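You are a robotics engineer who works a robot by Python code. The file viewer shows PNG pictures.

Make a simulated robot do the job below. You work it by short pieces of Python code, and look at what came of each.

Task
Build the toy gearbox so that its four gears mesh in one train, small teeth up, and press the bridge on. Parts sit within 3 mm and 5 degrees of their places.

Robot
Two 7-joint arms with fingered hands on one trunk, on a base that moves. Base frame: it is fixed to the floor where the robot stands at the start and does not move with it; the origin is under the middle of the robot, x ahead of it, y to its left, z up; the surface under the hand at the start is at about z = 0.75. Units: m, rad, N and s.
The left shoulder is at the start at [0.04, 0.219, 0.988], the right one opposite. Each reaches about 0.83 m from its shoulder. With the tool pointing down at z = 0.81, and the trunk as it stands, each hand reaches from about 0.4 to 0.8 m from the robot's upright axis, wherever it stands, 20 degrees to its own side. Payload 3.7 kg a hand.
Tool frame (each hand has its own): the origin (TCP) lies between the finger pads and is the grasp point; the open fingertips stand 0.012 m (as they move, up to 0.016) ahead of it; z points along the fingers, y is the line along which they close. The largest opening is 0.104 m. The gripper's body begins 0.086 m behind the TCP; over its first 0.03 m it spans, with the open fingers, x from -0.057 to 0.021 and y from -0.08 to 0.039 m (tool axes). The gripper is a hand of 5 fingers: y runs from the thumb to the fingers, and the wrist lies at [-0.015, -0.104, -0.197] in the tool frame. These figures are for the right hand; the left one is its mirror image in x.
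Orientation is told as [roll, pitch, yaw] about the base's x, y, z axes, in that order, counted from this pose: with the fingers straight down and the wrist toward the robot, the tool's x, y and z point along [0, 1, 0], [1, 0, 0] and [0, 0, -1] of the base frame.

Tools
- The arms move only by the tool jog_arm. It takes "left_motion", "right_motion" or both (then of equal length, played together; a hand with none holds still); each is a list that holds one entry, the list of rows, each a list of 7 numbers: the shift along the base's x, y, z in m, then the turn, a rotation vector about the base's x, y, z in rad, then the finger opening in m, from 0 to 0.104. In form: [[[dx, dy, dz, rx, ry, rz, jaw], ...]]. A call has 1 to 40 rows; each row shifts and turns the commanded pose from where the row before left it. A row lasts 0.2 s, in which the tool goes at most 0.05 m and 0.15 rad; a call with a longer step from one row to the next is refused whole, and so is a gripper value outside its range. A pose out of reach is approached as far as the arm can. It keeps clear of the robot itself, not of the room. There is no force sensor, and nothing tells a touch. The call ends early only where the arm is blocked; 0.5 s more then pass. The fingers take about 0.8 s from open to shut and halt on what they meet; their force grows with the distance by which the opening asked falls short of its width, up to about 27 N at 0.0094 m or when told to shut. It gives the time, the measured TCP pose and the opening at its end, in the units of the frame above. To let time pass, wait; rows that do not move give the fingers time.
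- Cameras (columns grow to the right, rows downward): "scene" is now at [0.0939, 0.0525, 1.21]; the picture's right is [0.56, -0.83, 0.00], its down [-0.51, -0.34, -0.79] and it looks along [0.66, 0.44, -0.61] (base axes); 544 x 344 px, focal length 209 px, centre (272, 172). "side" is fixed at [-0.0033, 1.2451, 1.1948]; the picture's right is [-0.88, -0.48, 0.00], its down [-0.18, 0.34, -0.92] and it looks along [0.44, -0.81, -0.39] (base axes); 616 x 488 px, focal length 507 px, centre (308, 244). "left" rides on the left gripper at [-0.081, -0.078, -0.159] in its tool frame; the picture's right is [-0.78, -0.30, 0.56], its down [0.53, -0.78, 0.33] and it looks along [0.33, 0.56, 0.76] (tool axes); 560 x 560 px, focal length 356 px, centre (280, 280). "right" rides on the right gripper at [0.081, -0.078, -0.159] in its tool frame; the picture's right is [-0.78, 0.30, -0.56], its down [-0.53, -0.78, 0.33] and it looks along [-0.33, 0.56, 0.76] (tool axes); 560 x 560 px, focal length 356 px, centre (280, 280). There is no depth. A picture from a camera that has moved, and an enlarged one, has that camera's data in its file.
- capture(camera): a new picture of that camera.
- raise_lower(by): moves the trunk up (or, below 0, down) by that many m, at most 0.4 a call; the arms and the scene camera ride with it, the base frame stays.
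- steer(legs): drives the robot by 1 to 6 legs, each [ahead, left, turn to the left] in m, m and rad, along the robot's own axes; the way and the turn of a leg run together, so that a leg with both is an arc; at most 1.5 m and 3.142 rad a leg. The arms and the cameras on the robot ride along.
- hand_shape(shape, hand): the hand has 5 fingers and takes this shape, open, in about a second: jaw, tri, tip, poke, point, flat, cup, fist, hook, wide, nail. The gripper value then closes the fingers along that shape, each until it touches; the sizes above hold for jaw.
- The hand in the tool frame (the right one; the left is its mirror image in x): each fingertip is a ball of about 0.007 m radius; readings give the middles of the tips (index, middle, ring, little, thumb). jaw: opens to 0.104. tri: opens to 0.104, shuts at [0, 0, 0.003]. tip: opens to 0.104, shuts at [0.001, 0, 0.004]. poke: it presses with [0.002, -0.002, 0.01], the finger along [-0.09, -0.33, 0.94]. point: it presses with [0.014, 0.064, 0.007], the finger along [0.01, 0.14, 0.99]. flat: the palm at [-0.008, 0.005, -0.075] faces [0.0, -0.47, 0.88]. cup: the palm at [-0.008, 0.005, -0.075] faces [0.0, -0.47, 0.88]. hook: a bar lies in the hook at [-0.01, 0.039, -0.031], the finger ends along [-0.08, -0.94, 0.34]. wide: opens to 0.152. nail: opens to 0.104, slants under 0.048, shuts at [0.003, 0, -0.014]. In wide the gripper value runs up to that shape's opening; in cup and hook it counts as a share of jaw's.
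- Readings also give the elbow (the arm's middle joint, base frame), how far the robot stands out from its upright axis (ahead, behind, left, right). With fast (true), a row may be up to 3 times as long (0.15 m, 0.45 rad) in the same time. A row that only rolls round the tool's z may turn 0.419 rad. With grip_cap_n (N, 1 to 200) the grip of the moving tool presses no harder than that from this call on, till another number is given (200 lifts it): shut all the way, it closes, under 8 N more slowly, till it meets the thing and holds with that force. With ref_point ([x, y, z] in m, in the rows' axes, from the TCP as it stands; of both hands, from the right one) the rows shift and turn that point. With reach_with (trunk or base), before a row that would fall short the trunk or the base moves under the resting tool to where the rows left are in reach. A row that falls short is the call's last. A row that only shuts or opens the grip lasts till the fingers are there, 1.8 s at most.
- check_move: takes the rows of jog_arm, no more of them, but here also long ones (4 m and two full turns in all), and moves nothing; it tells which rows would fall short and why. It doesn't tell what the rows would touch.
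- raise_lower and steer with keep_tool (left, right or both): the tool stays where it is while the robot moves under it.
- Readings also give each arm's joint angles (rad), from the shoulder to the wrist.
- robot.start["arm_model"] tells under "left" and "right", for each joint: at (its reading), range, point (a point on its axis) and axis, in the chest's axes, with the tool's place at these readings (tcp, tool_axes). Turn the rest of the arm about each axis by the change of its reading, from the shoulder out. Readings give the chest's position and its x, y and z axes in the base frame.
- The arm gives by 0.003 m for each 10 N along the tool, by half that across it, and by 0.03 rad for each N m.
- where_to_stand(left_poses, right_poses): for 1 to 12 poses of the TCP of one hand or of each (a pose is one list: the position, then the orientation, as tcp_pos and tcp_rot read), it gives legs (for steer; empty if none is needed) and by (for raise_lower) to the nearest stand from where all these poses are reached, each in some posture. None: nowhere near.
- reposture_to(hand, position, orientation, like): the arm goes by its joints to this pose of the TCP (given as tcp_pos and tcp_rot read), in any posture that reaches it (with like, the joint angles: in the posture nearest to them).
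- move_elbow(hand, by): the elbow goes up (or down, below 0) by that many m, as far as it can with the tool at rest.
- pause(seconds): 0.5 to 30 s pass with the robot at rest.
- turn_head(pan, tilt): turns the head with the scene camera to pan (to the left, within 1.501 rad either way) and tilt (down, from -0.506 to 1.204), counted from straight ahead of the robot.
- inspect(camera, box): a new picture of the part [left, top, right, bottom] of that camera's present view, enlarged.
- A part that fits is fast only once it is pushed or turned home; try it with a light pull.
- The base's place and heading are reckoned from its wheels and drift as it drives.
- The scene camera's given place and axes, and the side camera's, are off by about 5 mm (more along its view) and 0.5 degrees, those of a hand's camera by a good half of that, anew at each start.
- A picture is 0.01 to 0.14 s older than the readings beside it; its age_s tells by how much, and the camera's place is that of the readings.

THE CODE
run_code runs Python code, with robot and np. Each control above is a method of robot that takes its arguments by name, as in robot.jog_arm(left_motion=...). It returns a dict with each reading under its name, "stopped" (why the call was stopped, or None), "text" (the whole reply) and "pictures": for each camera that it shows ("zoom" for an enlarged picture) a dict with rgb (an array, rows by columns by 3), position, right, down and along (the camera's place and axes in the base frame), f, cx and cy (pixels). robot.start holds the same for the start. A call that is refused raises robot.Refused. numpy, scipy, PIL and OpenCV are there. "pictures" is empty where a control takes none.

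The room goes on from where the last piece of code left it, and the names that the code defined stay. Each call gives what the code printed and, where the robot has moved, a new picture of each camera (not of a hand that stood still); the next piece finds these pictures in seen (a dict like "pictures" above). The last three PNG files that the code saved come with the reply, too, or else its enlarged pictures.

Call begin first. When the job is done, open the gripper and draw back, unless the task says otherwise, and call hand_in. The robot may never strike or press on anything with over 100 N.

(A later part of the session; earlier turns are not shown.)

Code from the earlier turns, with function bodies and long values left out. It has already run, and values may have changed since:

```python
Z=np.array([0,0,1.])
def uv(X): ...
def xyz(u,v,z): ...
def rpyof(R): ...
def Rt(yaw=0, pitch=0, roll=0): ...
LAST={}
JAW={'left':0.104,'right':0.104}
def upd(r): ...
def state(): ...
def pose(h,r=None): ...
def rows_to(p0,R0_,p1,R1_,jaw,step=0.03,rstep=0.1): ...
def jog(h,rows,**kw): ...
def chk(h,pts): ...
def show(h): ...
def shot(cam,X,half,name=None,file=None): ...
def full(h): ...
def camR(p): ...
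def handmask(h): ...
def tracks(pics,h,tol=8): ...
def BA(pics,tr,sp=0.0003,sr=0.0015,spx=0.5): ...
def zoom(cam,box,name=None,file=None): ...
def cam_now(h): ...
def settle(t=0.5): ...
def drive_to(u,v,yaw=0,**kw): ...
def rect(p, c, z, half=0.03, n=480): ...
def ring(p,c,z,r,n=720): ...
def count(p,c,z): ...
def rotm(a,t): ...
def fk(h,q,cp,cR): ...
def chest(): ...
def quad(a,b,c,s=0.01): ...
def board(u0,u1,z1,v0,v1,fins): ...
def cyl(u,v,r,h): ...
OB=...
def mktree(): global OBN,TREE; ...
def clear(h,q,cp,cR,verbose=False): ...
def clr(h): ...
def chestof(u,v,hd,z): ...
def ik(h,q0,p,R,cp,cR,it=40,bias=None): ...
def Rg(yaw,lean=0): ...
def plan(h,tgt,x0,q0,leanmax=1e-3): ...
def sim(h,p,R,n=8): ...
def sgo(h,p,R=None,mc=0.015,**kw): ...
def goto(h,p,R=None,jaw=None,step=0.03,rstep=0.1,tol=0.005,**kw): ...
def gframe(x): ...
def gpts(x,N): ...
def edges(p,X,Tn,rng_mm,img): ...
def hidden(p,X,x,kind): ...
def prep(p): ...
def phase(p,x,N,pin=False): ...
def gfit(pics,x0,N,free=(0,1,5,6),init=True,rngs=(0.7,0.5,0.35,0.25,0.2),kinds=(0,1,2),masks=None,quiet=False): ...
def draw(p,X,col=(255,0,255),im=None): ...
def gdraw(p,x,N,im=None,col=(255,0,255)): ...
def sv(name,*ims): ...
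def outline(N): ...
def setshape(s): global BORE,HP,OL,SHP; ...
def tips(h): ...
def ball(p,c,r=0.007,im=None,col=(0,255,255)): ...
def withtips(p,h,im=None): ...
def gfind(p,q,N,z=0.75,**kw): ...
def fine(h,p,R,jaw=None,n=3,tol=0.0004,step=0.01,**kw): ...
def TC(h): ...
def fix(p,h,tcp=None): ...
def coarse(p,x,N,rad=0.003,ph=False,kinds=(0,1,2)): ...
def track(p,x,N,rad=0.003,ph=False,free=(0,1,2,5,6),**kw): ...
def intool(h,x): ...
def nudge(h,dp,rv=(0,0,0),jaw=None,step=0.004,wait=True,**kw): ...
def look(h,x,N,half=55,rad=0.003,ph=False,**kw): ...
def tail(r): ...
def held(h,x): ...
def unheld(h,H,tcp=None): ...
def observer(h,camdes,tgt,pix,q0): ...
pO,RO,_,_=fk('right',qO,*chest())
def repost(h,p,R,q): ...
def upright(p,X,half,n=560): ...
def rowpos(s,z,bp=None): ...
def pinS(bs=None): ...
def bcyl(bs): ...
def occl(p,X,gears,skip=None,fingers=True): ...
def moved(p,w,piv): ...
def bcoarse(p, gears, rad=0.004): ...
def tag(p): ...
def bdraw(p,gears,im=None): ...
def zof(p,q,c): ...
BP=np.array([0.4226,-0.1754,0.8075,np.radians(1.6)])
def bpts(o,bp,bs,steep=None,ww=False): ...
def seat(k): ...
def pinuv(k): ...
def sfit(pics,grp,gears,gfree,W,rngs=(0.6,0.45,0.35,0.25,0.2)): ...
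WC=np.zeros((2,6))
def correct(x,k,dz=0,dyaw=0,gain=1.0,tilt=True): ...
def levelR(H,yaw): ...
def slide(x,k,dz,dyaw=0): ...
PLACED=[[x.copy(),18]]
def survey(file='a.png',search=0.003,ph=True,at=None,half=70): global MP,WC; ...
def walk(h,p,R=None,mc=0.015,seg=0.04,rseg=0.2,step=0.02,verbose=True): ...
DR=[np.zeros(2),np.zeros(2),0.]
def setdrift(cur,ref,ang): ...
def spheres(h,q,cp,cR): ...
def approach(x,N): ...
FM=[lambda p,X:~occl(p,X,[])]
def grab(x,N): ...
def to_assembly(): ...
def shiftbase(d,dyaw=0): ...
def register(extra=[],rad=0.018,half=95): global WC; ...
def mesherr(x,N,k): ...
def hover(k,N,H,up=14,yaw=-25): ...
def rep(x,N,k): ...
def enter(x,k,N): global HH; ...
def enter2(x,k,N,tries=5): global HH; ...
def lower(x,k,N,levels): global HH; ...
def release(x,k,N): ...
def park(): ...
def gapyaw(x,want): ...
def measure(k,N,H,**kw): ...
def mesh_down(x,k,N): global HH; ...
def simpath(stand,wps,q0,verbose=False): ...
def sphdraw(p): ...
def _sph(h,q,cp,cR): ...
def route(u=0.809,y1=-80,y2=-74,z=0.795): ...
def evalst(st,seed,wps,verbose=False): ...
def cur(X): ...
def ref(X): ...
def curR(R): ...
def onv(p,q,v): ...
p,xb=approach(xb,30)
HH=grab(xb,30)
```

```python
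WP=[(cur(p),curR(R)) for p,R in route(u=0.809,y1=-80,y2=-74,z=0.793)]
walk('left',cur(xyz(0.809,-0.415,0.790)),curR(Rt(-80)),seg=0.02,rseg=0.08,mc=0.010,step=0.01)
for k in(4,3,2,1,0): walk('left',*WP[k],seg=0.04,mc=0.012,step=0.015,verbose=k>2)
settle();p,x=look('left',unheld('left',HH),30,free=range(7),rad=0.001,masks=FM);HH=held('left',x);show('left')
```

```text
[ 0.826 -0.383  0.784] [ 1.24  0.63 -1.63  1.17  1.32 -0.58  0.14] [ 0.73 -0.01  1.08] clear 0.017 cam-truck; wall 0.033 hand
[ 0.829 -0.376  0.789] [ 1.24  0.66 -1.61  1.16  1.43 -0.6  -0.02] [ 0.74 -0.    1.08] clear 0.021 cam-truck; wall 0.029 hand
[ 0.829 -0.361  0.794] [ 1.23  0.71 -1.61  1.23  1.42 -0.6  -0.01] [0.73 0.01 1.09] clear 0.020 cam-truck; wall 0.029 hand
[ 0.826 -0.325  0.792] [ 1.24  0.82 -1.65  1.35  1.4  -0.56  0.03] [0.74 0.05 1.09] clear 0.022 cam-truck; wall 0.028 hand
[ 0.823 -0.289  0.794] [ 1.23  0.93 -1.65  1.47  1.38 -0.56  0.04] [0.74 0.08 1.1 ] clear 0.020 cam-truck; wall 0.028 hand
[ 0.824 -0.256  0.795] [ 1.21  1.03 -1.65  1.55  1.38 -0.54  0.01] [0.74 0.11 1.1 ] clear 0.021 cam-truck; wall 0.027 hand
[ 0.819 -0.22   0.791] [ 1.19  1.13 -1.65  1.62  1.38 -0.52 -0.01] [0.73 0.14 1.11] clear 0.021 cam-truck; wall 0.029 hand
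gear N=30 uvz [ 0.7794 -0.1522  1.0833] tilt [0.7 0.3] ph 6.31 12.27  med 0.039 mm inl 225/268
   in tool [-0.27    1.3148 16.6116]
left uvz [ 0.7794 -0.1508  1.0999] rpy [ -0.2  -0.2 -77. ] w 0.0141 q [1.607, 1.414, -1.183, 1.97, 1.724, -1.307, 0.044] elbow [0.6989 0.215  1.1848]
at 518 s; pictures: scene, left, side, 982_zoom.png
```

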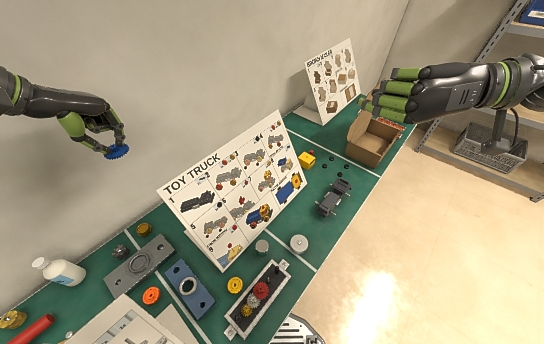

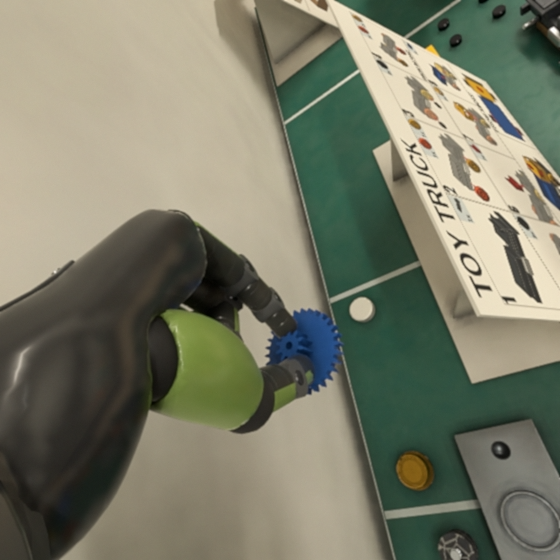

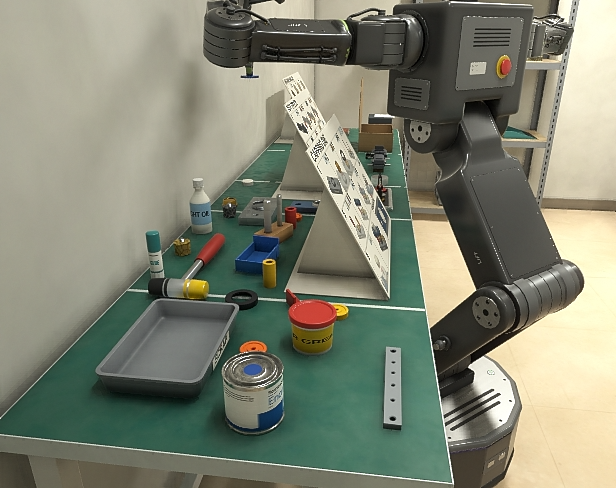

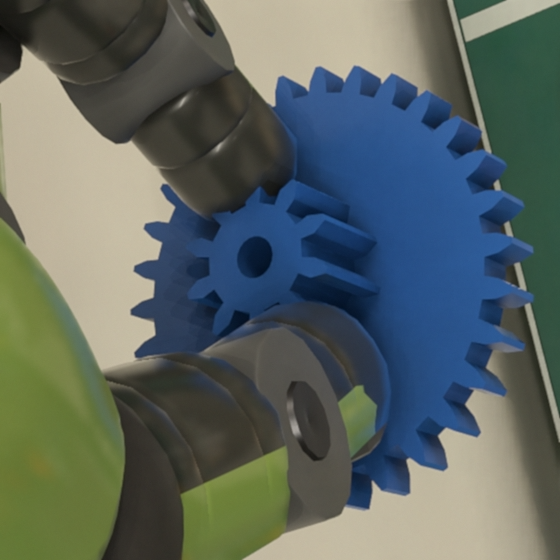

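```python
walk('left',xyz(0.75,-0.25,1.11),Rt(-67),seg=0.1,rseg=0.3,verbose=False,step=0.03)
drive_to(-0.10,-0.20,3)
drive_to(-0.14,-0.42,3)
upd(robot.raise_lower(by=float(1.115-LAST['chest position'][2])));show('left');show('right')
setdrift(BP,(0.416,-0.186),np.degrees(BP[3]))
R=levelR(HH,-22);walk('left',xyz(0.39,-0.15,0.89),R,seg=0.1,verbose=False,step=0.03)
pO2=pO+xyz(0.012,0.005,0)
sgo('right',pO2,RO);settle();show('left');show('right')
p,x=look('left',unheld('left',HH),30,free=range(7),rad=0.001,masks=FM);HH=held('left',x)
register([(unheld('left',HH),30)],rad=0.022)
```

```text
base [-0.1033 -0.1976  0.    ] 3.1350442774422445 None []
base [-0.1408 -0.4236  0.    ] 3.192340056955327 None []
left uvz [ 0.3221 -0.1561  1.0535] rpy [  0.1   0.1 -18.2] w 0.013 q [1.632, 1.082, -1.187, 1.951, 1.454, -1.398, 0.503] elbow [0.0343 0.0795 1.1346]
right uvz [ 0.3108 -0.5713  1.1344] rpy [-74.4  -0.5 132.9] w 0.0295 q [1.532, 1.363, -1.241, 1.983, -0.438, 0.859, 0.745] elbow [ 0.014 -0.936  1.123]
left uvz [ 0.3909 -0.1498  0.8892] rpy [ -0.2  -1.  -22.1] w 0.013 q [1.316, 1.011, -1.328, 1.747, 1.246, -0.977, 0.328] elbow [0.0511 0.068  1.0736]
right uvz [ 0.4178 -0.469   0.936 ] rpy [-74.3  -0.5 129.5] w 0.0295 q [1.169, 0.911, -1.37, 1.662, -0.496, 0.56, 0.328] elbow [ 0.1203 -0.8636  1.0376]
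gear N=30 uvz [ 0.3926 -0.1499  0.8726] tilt [ 0.6 -0.4] ph 2.16 32.21  med 0.036 mm inl 213/257
   in tool [ 0.6364  1.2885 16.5848]
shift [-4.4755  5.6778 -0.    ]
[[ -0.3951   0.049    0.5348   6.4196  -0.1017  -6.5889]
 [ -0.5326  -3.1794   2.2972   1.1537   1.252  -12.7676]] 239:0.16 159:0.09 237:0.13 352:0.08 152:0.08 274:0.07 40:0.07 67:0.05 185:0.04
[[-0.161  -0.0141  0.3114  0.9764  0.1417  0.0976]
 [-0.1083 -3.2328  1.762   1.1488  1.2552 -3.089 ]] 240:0.12 159:0.09 239:0.11 352:0.09 152:0.07 274:0.07 40:0.07 67:0.05 185:0.04
BP [ 0.4193 -0.1572  0.8073] 3.7245652027964216
at 534 s; pictures: scene, right, left, side, a.png
```

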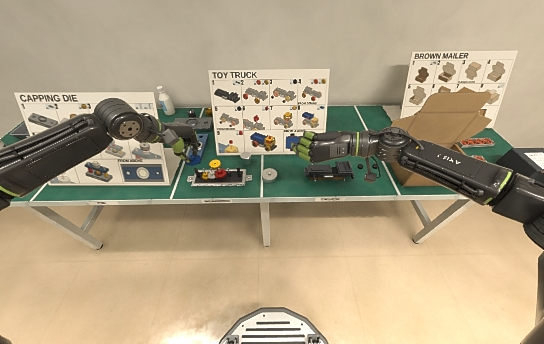

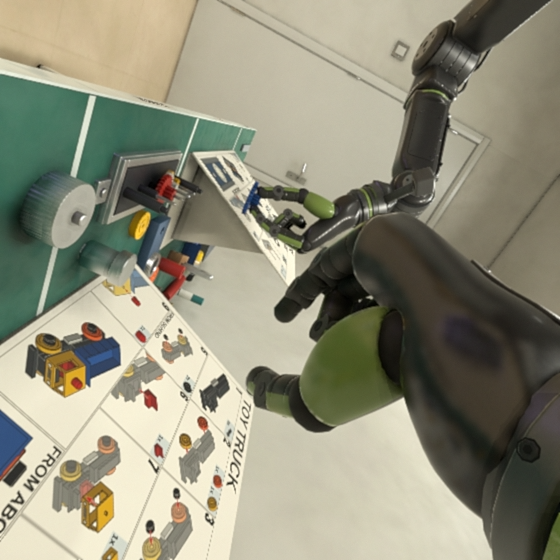

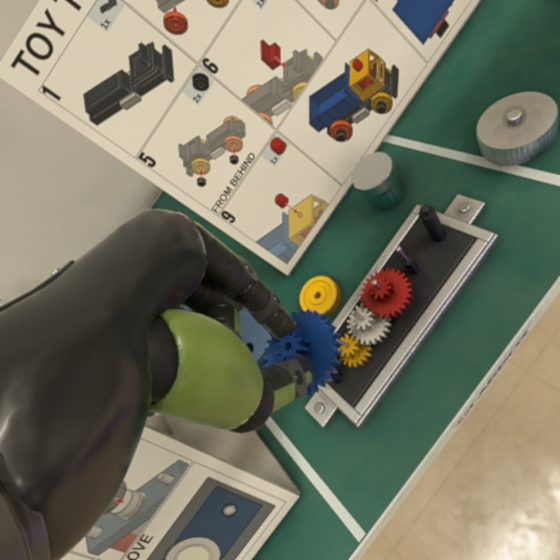

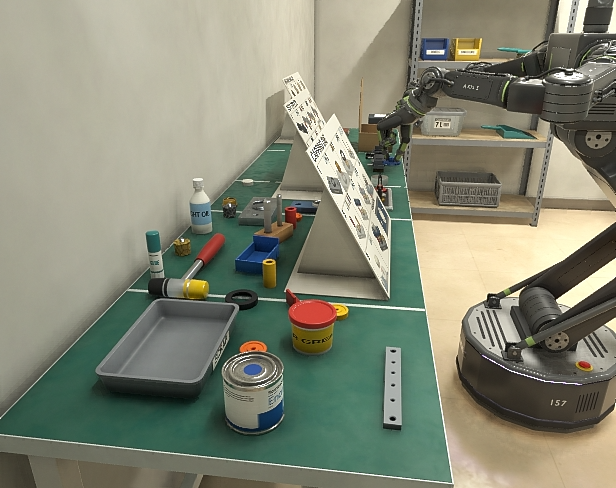

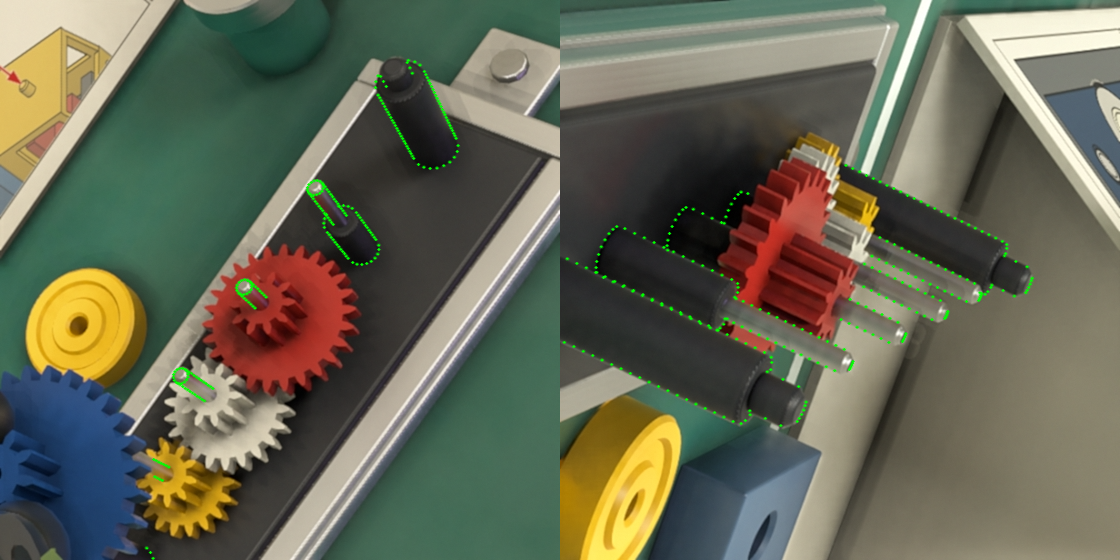

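```python
def measure(k,N,H,file='a.png',search=0.003):
    global WC,MP
    x=unheld('left',H);c=xyz(*x[:3]);piv=rowpos(-40,-15)
    l1=tag(shot('left',c+0.01*Z,58));x=track(l1,x,N,rad=0.001,free=range(7),quiet=True,masks=FM);H=held('left',x)
    l2=tag(shot('left',rowpos(-65,-22),125))
    r1=tag(shot('right',(c+0.01*Z+rowpos(pinS()[k],-5))/2,30));r2=tag(shot('right',rowpos(-40,-18),42))
    gs=[(a,b) for a,b in PLACED]+[(x,N)]
    W=WC.copy();W[0]=0
    W[0,:3]+=bcoarse(l2,gs,search);W[1,:3]+=bcoarse(moved(r2,W[1],piv),gs,0.002)
    x=x.copy();x[:3]+=uv(W[0,:3]);gs[-1]=(x,N);gf=[()]*len(PLACED)+[range(7)]
    gs,Wl,pm,info0=sfit([l1,l2],[0,0],gs,gf,W[:1],rngs=(0.7,0.5,0.35,0.25));W[0]=Wl[0];x0=gs[-1][0].copy()
    gs,W,pm,info=sfit([l1,l2,r1,r2],[0,0,1,1],gs,gf,W);WC=W;MP=pm;x=gs[-1][0]
    e=(x[:3]-pinuv(k))*1000
    print('off pin %d: du %.2f dv %.2f  over tip %.2f over seat %.2f tilt %s | left only %s | in tool %s'%(k+1,*e,(x[2]-seat(k))*1000,np.degrees(x[3:5]).round(2),((x0[:3]-pinuv(k))*1000).round(2),(H[0]*1000).round(2)));print('   ',info)
    if file:
        ims=[]
        for p in(pm[0],pm[1],upright(pm[2],(xyz(*x[:3])+0.008*Z+rowpos(pinS()[k],-5))/2,0.034)):
            p['ltcp']=pm[0]['ltcp'];im=bdraw(p,gs)
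            for j,(y,n_) in enumerate(gs):
                X,Tn,kind=gpts(y,n_);im=draw(p,X[~hidden(p,X,y,kind)&~occl(p,X,gs,j)],(255,0,255),im)
            ims.append(im)
        sv(file,*ims)
    return x,H
survey(file='b.png',at=rowpos(-40,-22))
for j in(1,2): rep(*PLACED[j],j)
hover(3,30,HH,up=12);x,HH=measure(3,30,HH);dy=rep(x,30,3)
```

```text
226:0.07 203:0.05 235:0.05 353:0.05 274:0.07 47:0.06 66:0.04 187:0.05
gear 1 off [-0.01 -0.04] over seat 0.07 phases 0.3 26.2
gear 2 off [ 0.15 -0.04] over seat 0.01 phases 0.9 35.3
gear 3 off [-0.01  0.16] over seat -0.05 phases 12.6 0.1
    mesh err -0.22 mm -> turn 0.76 deg; lower pinion phase 22.5
    mesh err 0.10 mm -> turn -0.29 deg; lower pinion phase 31.6
left uvz [ 0.4215 -0.2393  0.8377] rpy [ -0.8  -0.9 -25.5] w 0.013 q [1.271, 0.75, -1.396, 1.609, 1.105, -0.925, 0.431] elbow [0.1097 0.0142 1.0465]
clear 0.114 fing-truck; wall 0.430 hand
off pin 4: du -1.44 dv -0.04  over tip 13.72 over seat 36.23 tilt [ 0.49 -0.2 ] | left only [-1.38 -0.07 13.54] | in tool [ 1.06  1.27 16.36]
    50:0.04 57:0.05 261:0.03 224:0.08 187:0.08 215:0.07 202:0.08 266:0.06 162:0.06 29:0.04 40:0.03 166:0.02 220:0.03 248:0.10 47:0.05 66:0.05 187:0.03 223:0.03
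    mesh err -0.90 mm -> turn 2.29 deg; lower pinion phase 32.4
at 537 s; pictures: scene, left, side, b.png, a.png
```

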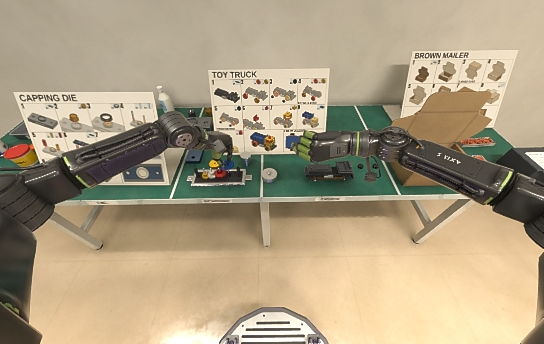

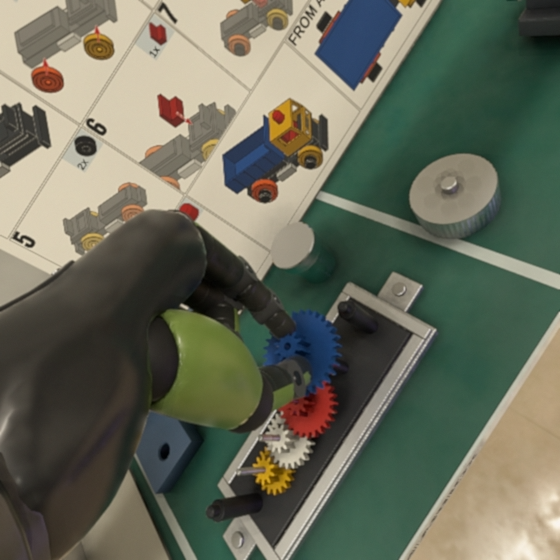

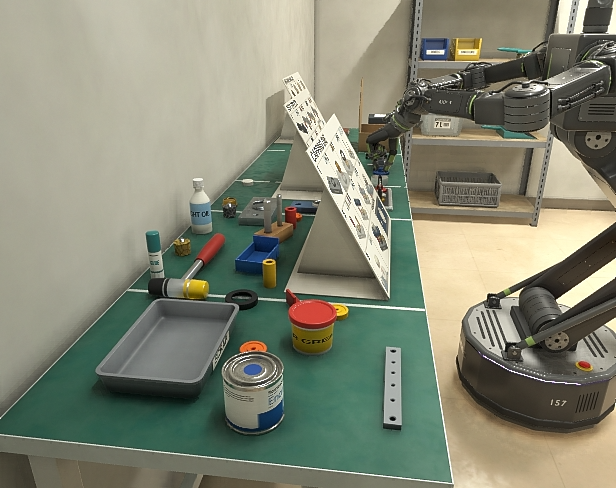

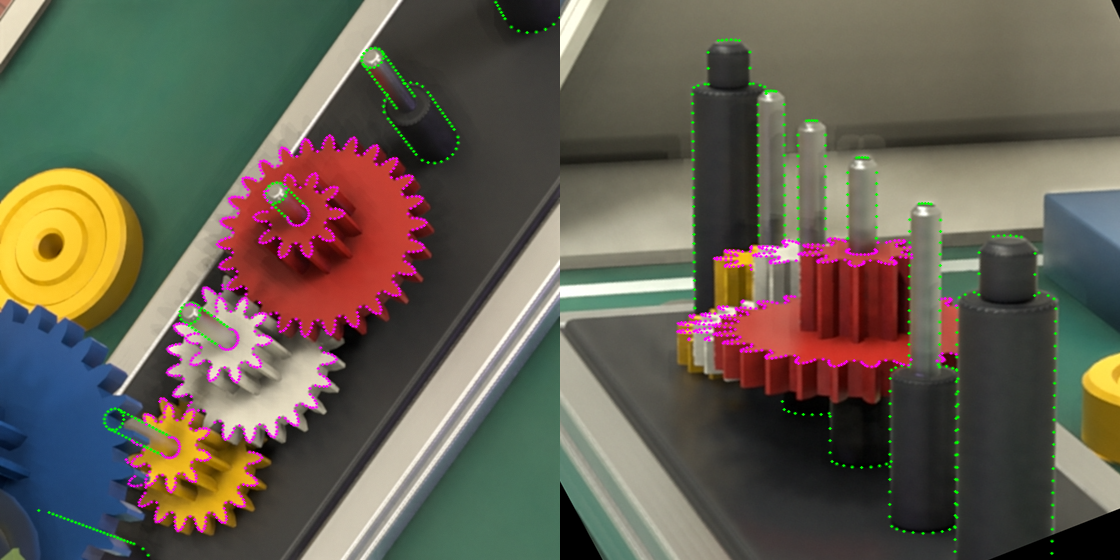

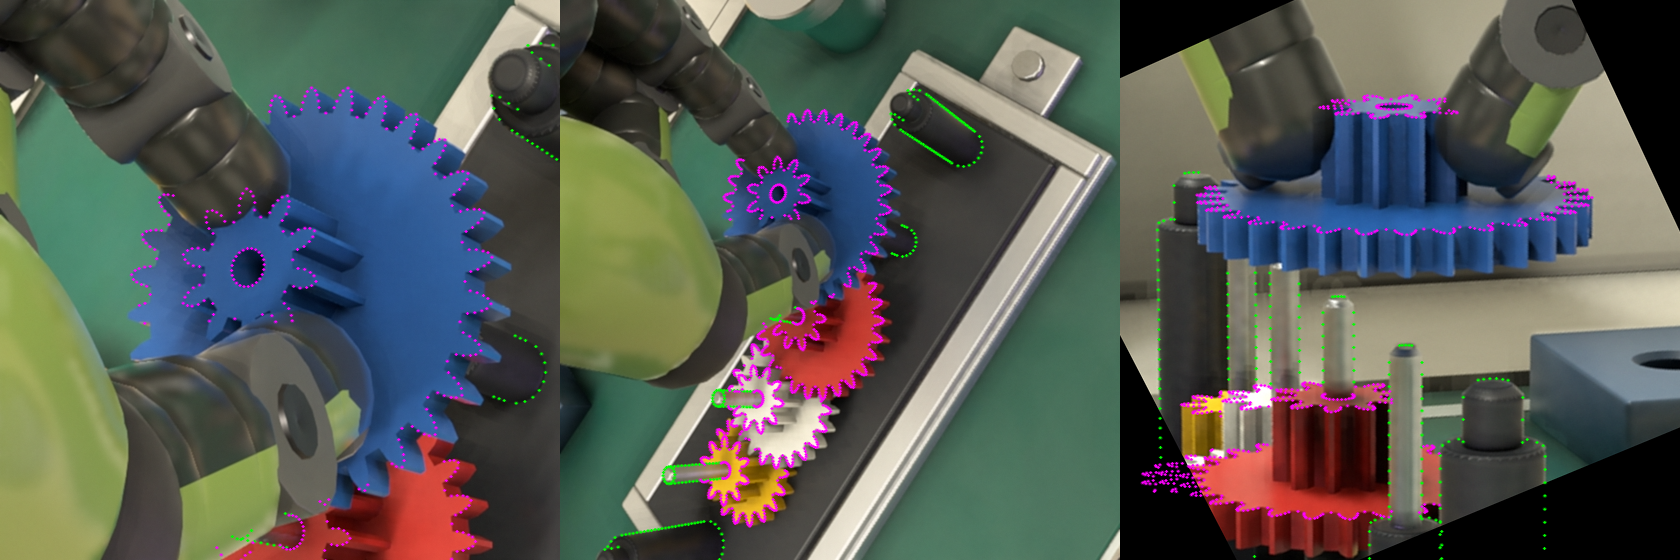

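```python
correct(x,3,dz=BP[2]+0.007-x[2],dyaw=dy);x,HH=measure(3,30,HH,file=None);rep(x,30,3)
x=enter2(x,3,30)
```

```text
off pin 4: du -0.78 dv 1.05  over tip 6.18 over seat 28.69 tilt [-0.04  0.  ] | left only [-0.77  1.01  6.04] | in tool [ 1.07  1.3  16.42]
    33:0.05 43:0.06 262:0.03 185:0.07 186:0.08 172:0.08 163:0.07 269:0.07 142:0.07 28:0.04 40:0.04 166:0.03 223:0.03 215:0.09 45:0.07 65:0.06 185:0.04 228:0.04
    mesh err 0.07 mm -> turn -0.17 deg; lower pinion phase 32.4
off pin 4: du 0.64 dv -0.70  over tip 1.32 over seat 23.83 tilt [-0.01  0.14] | left only [ 0.6  -0.74  1.22] | in tool [ 0.79  1.28 16.42]
    35:0.06 37:0.07 266:0.03 180:0.07 187:0.08 169:0.06 156:0.07 270:0.06 127:0.07 28:0.05 40:0.04 171:0.03 224:0.03 184:0.09 45:0.05 64:0.05 181:0.04 223:0.04
    mesh err 0.59 mm -> turn -1.49 deg; lower pinion phase 32.4
off pin 4: du -0.17 dv 0.51  over tip 1.92 over seat 24.43 tilt [-0.03  0.18] | left only [-0.17  0.47  1.77] | in tool [ 0.79  1.26 16.39]
    39:0.05 39:0.05 263:0.03 180:0.06 187:0.08 174:0.07 158:0.06 273:0.06 128:0.07 28:0.04 40:0.03 176:0.03 216:0.03 184:0.09 45:0.06 64:0.05 185:0.04 215:0.04
    mesh err 0.01 mm -> turn -0.01 deg; lower pinion phase 32.4
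off pin 4: du -0.08 dv -0.06  over tip -3.66 over seat 18.85 tilt [0.41 0.05] | left only [-0.14 -0.12 -3.77] | in tool [ 0.87  1.25 16.36]
    38:0.06 26:0.08 265:0.03 161:0.07 187:0.08 161:0.06 136:0.07 275:0.06 124:0.07 27:0.04 15:0.04 111:0.02 215:0.03 167:0.08 44:0.05 33:0.06 111:0.03 215:0.04
    mesh err 0.01 mm -> turn -0.02 deg; lower pinion phase 32.4
at 543 s; pictures: scene, left, side, a.png
```

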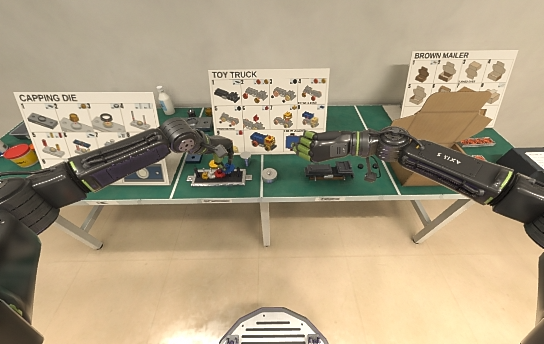

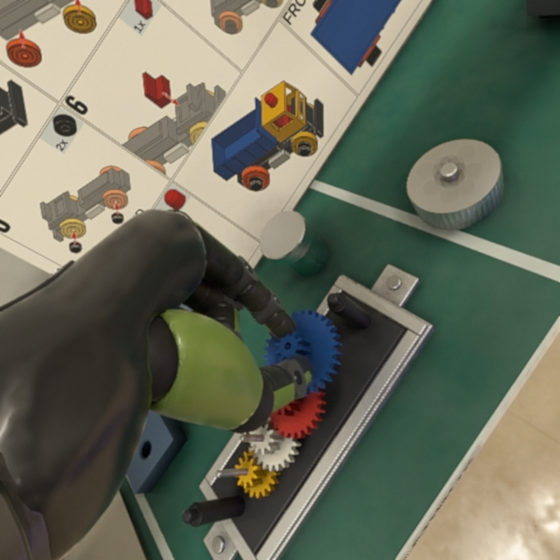

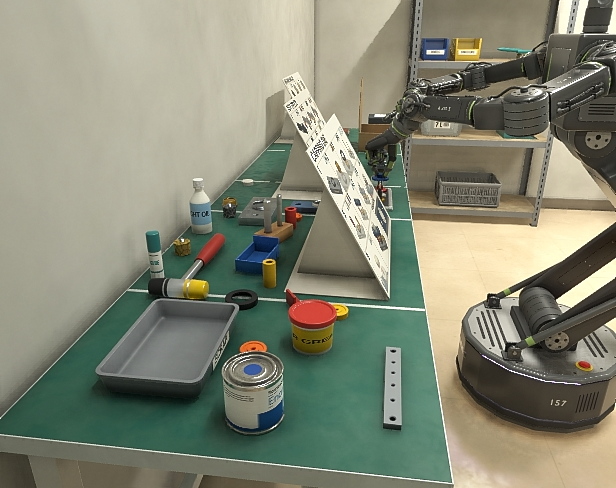

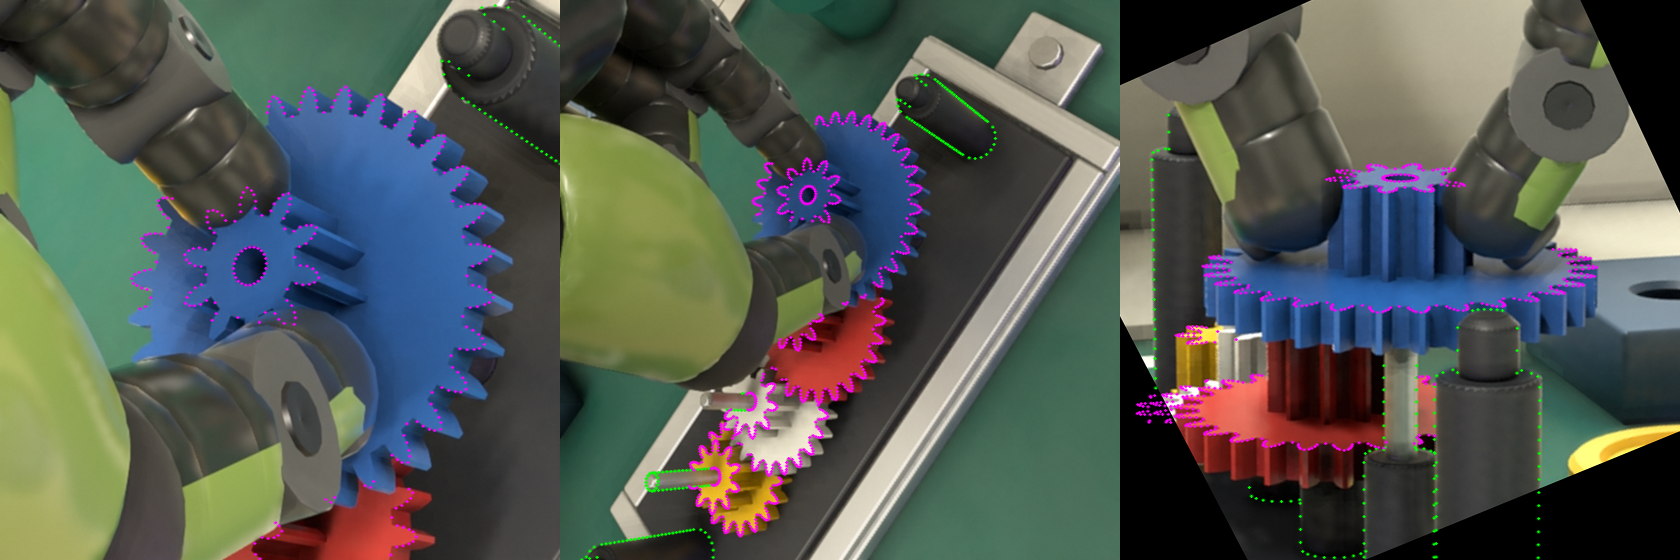

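```python
x=mesh_down(x,3,30)
```

```text
off pin 4: du -0.14 dv 0.20  over tip -11.00 over seat 11.51 tilt [-0.55  0.4 ] | left only [ -0.16   0.18 -11.16] | in tool [ 0.54  1.29 16.34]
    38:0.06 13:0.06 263:0.03 144:0.07 186:0.08 139:0.07 107:0.07 271:0.07 118:0.06 25:0.06 29:0.04 88:0.03 209:0.03 153:0.08 38:0.06 29:0.05 88:0.04 212:0.04
    mesh err 0.15 mm -> turn -0.38 deg; lower pinion phase 32.4
off pin 4: du 0.18 dv 0.14  over tip -15.75 over seat 6.76 tilt [0.15 0.28] | left only [  0.01   0.07 -15.76] | in tool [ 0.76  1.26 16.41]
    40:0.09 268:0.03 133:0.07 185:0.09 129:0.06 95:0.09 275:0.06 111:0.05 42:0.04 31:0.03 52:0.03 194:0.03 139:0.07 45:0.05 31:0.05 52:0.04 198:0.04
    mesh err -0.12 mm -> turn 0.30 deg; lower pinion phase 32.4
off pin 4: du 0.12 dv 0.10  over tip -21.82 over seat 0.69 tilt [0.03 0.35] | left only [  0.05   0.11 -22.04] | in tool [ 0.67  1.29 16.41]
    61:0.06 261:0.03 136:0.08 182:0.08 112:0.06 85:0.08 269:0.07 113:0.05 36:0.06 30:0.06 42:0.03 187:0.03 133:0.07 36:0.06 30:0.06 42:0.05 187:0.03
    mesh err -0.02 mm -> turn 0.05 deg; lower pinion phase 32.4
at 548 s; pictures: scene, left, side, a.png
```

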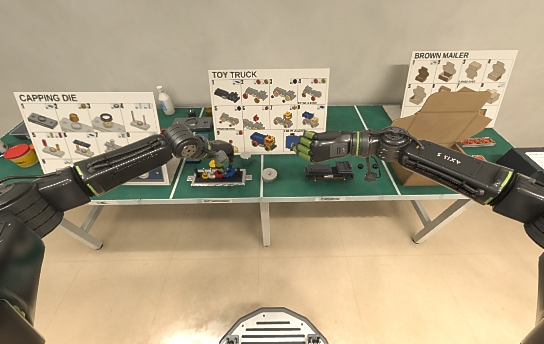

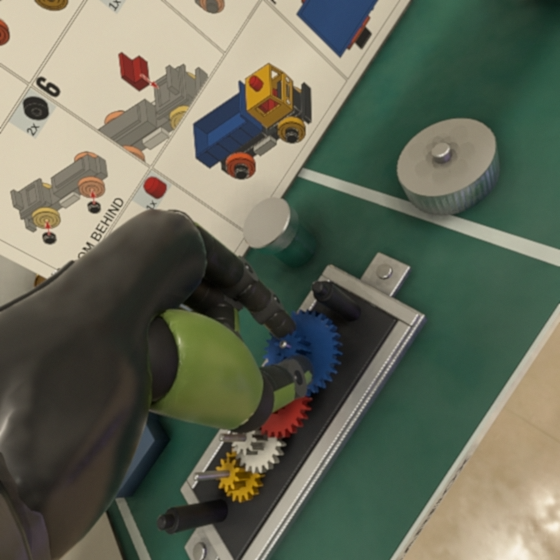

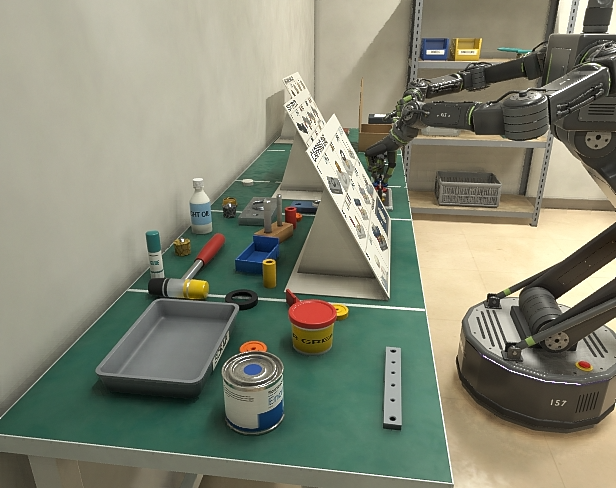

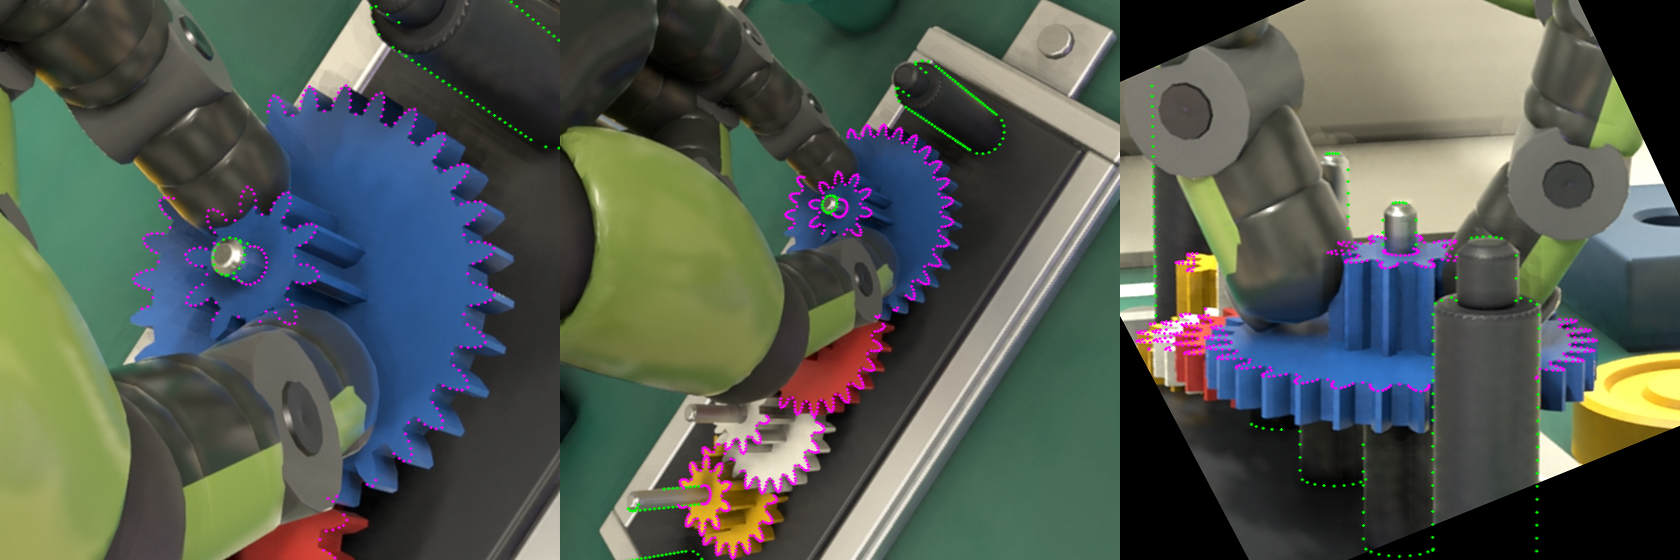

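```python
a0=shot('left',rowpos(-20,-25),65)
nudge('left',[0,0,0],[0,0,np.radians(3.0)])
a1=shot('left',rowpos(-20,-25),65)
sv('b.png',a0['rgb'],a1['rgb'])
x[5:7]+=np.radians(3)
old=[a[0].copy() for a in PLACED]
release(x,3,30)
print([np.degrees(a[0][5:7]-b[5:7]).round(1) for a,b in zip(PLACED,old)])
```

```text
143:0.05 87:0.04 190:0.05 220:0.04 403:0.04 226:0.07 41:0.03 62:0.06 93:0.05 244:0.04
gear 1 off [-0.23 -0.2 ] over seat 0.04 phases 0.6 26.3
gear 2 off [-0.12 -0.23] over seat 0.07 phases 1.1 35.5
gear 3 off [-0.32 -0.06] over seat -0.00 phases 11.3 34.8
gear 4 off [-0.05 -0.23] over seat -0.03 phases 1.6 31.5
    mesh err -0.17 mm -> turn 0.58 deg; lower pinion phase 22.5
    mesh err -0.33 mm -> turn 0.96 deg; lower pinion phase 31.8
    mesh err 0.90 mm -> turn -2.28 deg; lower pinion phase 31.1
[array([0.3, 0. ]), array([0.2, 0.2]), array([-1.3, -1.3])]
at 556 s; pictures: scene, left, side, b.png, a.png
```

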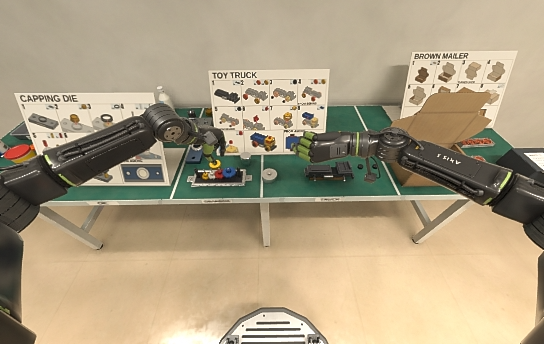

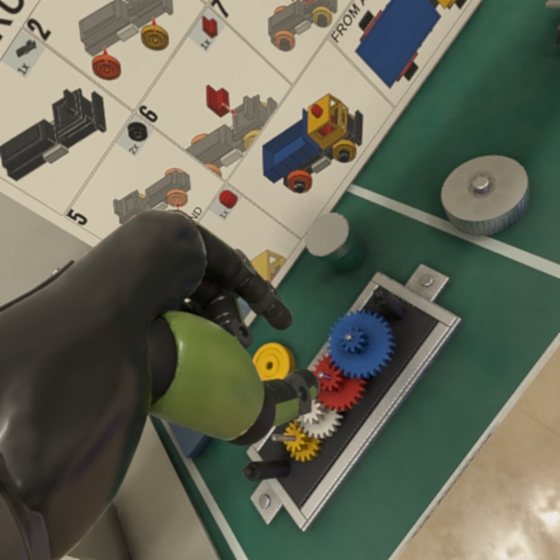

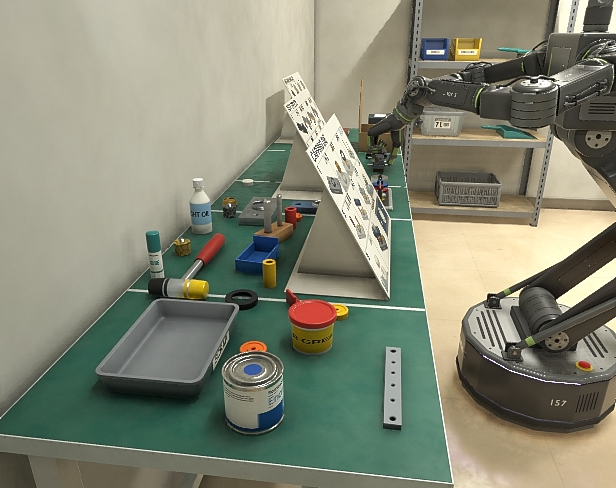

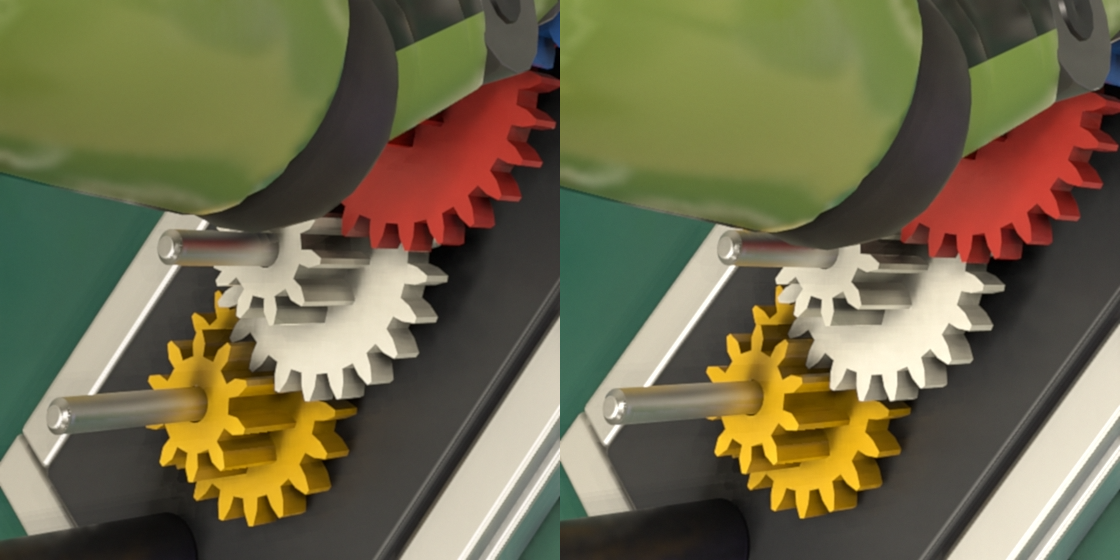

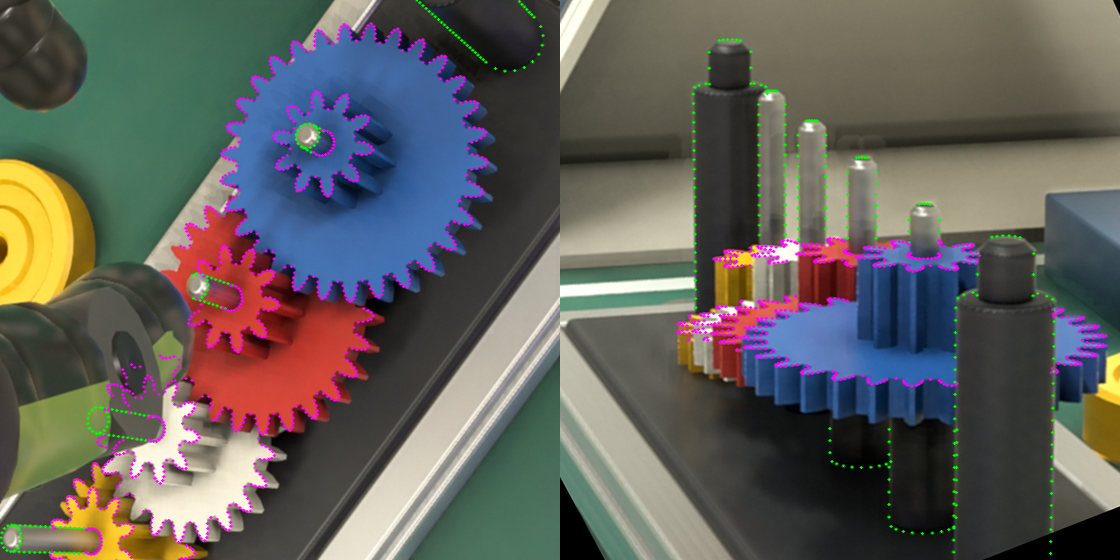

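```python
park()
DRcur=[a for a in DR];setdrift((0,0),(0,0),0)
OB['tins']=np.vstack([cyl(0.572,0.677,0.035,0.08),cyl(0.52,0.515,0.035,0.06)]);mktree()
BRc=xyz(0.39,0.605,0.762)
qn=np.array(LAST['left_joint angles']);print(qn)
for st in([0.0,0.95,-80,1.12],[0.05,0.95,-90,1.12],[0.0,0.9,-70,1.12],[0.05,1.0,-80,1.12],[0.02,0.98,-90,1.15],[0.05,1.0,-100,1.12]):
    cp,cR=chestof(st[0],st[1],np.radians(st[2]),st[3]);q=qn.copy();p0,R0_=fk('left',q,cp,cR)[:2];y0=st[2]-10;em=0
    for t in np.linspace(0,1,15)[1:]:
        q,e=ik('left',q,p0+(BRc+[0,0,0.15]-p0)*t,Rt(y0+(-180-y0)*t),cp,cR);em=max(em,e)
    q1=q.copy()
    for t in np.linspace(0,1,5)[1:]:
        q,e=ik('left',q,BRc+[0,0,0.15*(1-t)],Rt(-180),cp,cR);em=max(em,e)
    print(st,round(em,4),q1.round(2),q.round(2),uv(fk('left',q,cp,cR)[2][3]).round(2),end=' ');clear('left',q,cp,cR,True)
DR[:]=DRcur
```

```text
[ 1.539  1.061 -1.248  2.077  1.25  -1.372  0.778]
[0.0, 0.95, -80, 1.12] 0.0 [ 1.27  1.23 -1.22  1.61  2.11 -1.51 -1.38] [ 1.02  1.14 -1.33  1.47  2.05 -1.24 -1.62] [0.52 0.87 1.05] clear 0.060 hand-tins; wall 0.314 upper
[0.05, 0.95, -90, 1.12] 0.0 [ 1.26  1.5  -1.28  1.88  2.16 -1.34 -1.28] [ 1.01  1.39 -1.47  1.74  2.11 -1.01 -1.54] [0.58 0.84 1.08] clear 0.060 hand-tins; wall 0.257 upper
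[0.0, 0.9, -70, 1.12] 0.0 [ 1.29  1.09 -1.22  1.65  2.08 -1.54 -1.36] [ 1.03  1.01 -1.33  1.51  1.97 -1.3  -1.6 ] [0.52 0.87 1.03] clear 0.060 hand-tins; wall 0.317 upper
[0.05, 1.0, -80, 1.12] 0.0 [ 1.3   1.04 -1.22  1.54  2.05 -1.48 -1.27] [ 1.04  0.96 -1.3   1.4   1.97 -1.25 -1.5 ] [0.55 0.87 1.03] clear 0.060 hand-tins; wall 0.287 upper
[0.02, 0.98, -90, 1.15] 0.0 [ 1.21  1.43 -1.3   1.68  2.15 -1.36 -1.42] [ 0.96  1.28 -1.44  1.49  2.16 -1.07 -1.69] [0.54 0.85 1.09] clear 0.060 hand-tins; wall 0.297 upper
[0.05, 1.0, -100, 1.12] 0.0 [ 1.28  1.65 -1.34  1.81  2.21 -1.32 -1.34] [ 1.07  1.52 -1.58  1.67  2.25 -0.97 -1.64] [0.56 0.84 1.1 ] clear 0.060 hand-tins; wall 0.271 upper
at 561 s; pictures: scene, right, left, side
```

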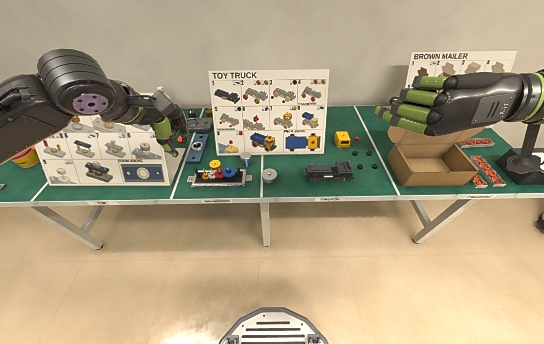

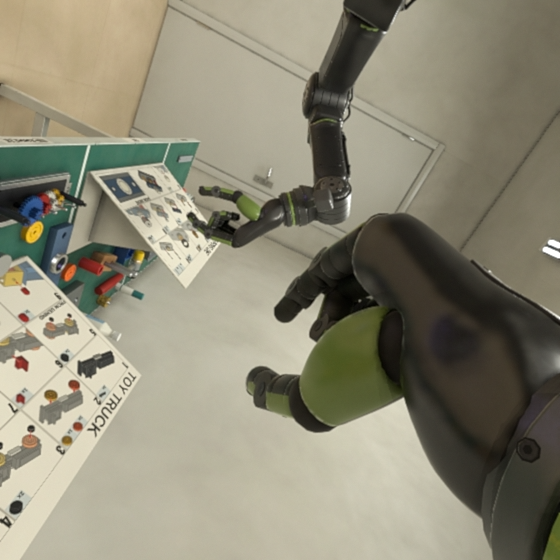

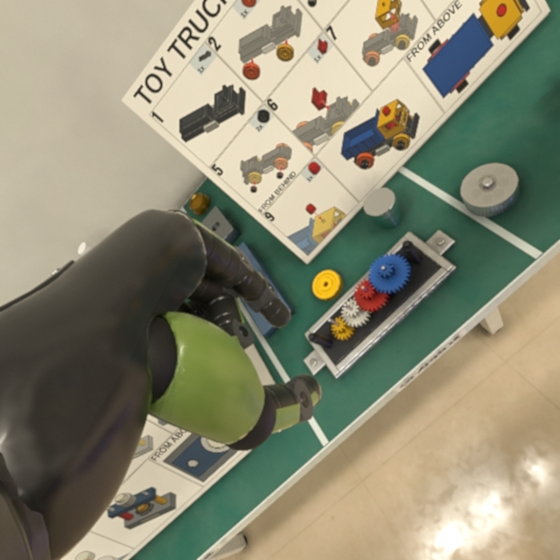

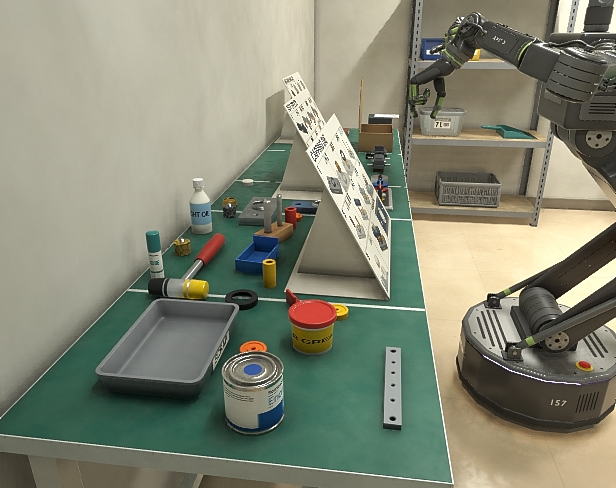

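```python
setdrift(BP,(0.416,-0.186),np.degrees(BP[3]));a=np.degrees(DR[2])
c=uv(cur(xyz(-0.17,0.92,0)));drive_to(c[0],c[1],a-75)
c=uv(cur(xyz(0.0,0.92,0)));drive_to(c[0],c[1],a-75)
show('left');clr('left');clr('right')
upd(robot.hand_shape(shape='tri',hand='left'));JAW['left']=0.104
jog('left',[[0,0,0,0,0,0,0.036]])
walk('left',cur(xyz(0.39,0.58,0.95)),curR(Rt(-135)),seg=0.1,rseg=0.3,step=0.03,verbose=False)
walk('left',cur(xyz(0.39,0.59,0.90)),curR(Rt(-180)),seg=0.1,rseg=0.3,step=0.03);settle()
print(LAST['left_fingertips'])
```

```text
base [-0.2389  0.9222  0.    ] -70.31814505832929 None []
base [-0.0681  0.9151  0.    ] -70.6046239558947 None []
left uvz [0.2947 0.5417 0.9987] rpy [ -0.1   0.2 -83.8] w 0.029 q [1.538, 1.061, -1.248, 2.077, 1.25, -1.372, 0.778] elbow [0.4587 0.8785 1.1179]
clear 0.193 hand-capb; wall 0.309 upper
clear 0.587 fing-capb; wall 0.948 fing
[0.344 0.608 0.932] [ 1.28  1.26 -1.17  1.79  1.99 -1.27 -0.86] [0.47 0.95 1.09] clear 0.149 fing-tins; wall 0.299 upper
[0.344 0.613 0.917] [ 1.26  1.19 -1.19  1.7   2.05 -1.39 -1.13] [0.47 0.93 1.09] clear 0.136 fing-tins; wall 0.303 upper
[0.343 0.616 0.9  ] [ 1.24  1.11 -1.19  1.6   2.06 -1.54 -1.37] [0.46 0.9  1.08] clear 0.122 fing-tins; wall 0.309 upper
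[[-0.0082, 0.0252, 0.0037], [0.0094, 0.0252, 0.004], [0.0253, -0.007, -0.0549], [0.0356, -0.0083, -0.0613], [0.0002, -0.0261, 0.003]]
at 582 s; pictures: scene, right, left, side
```

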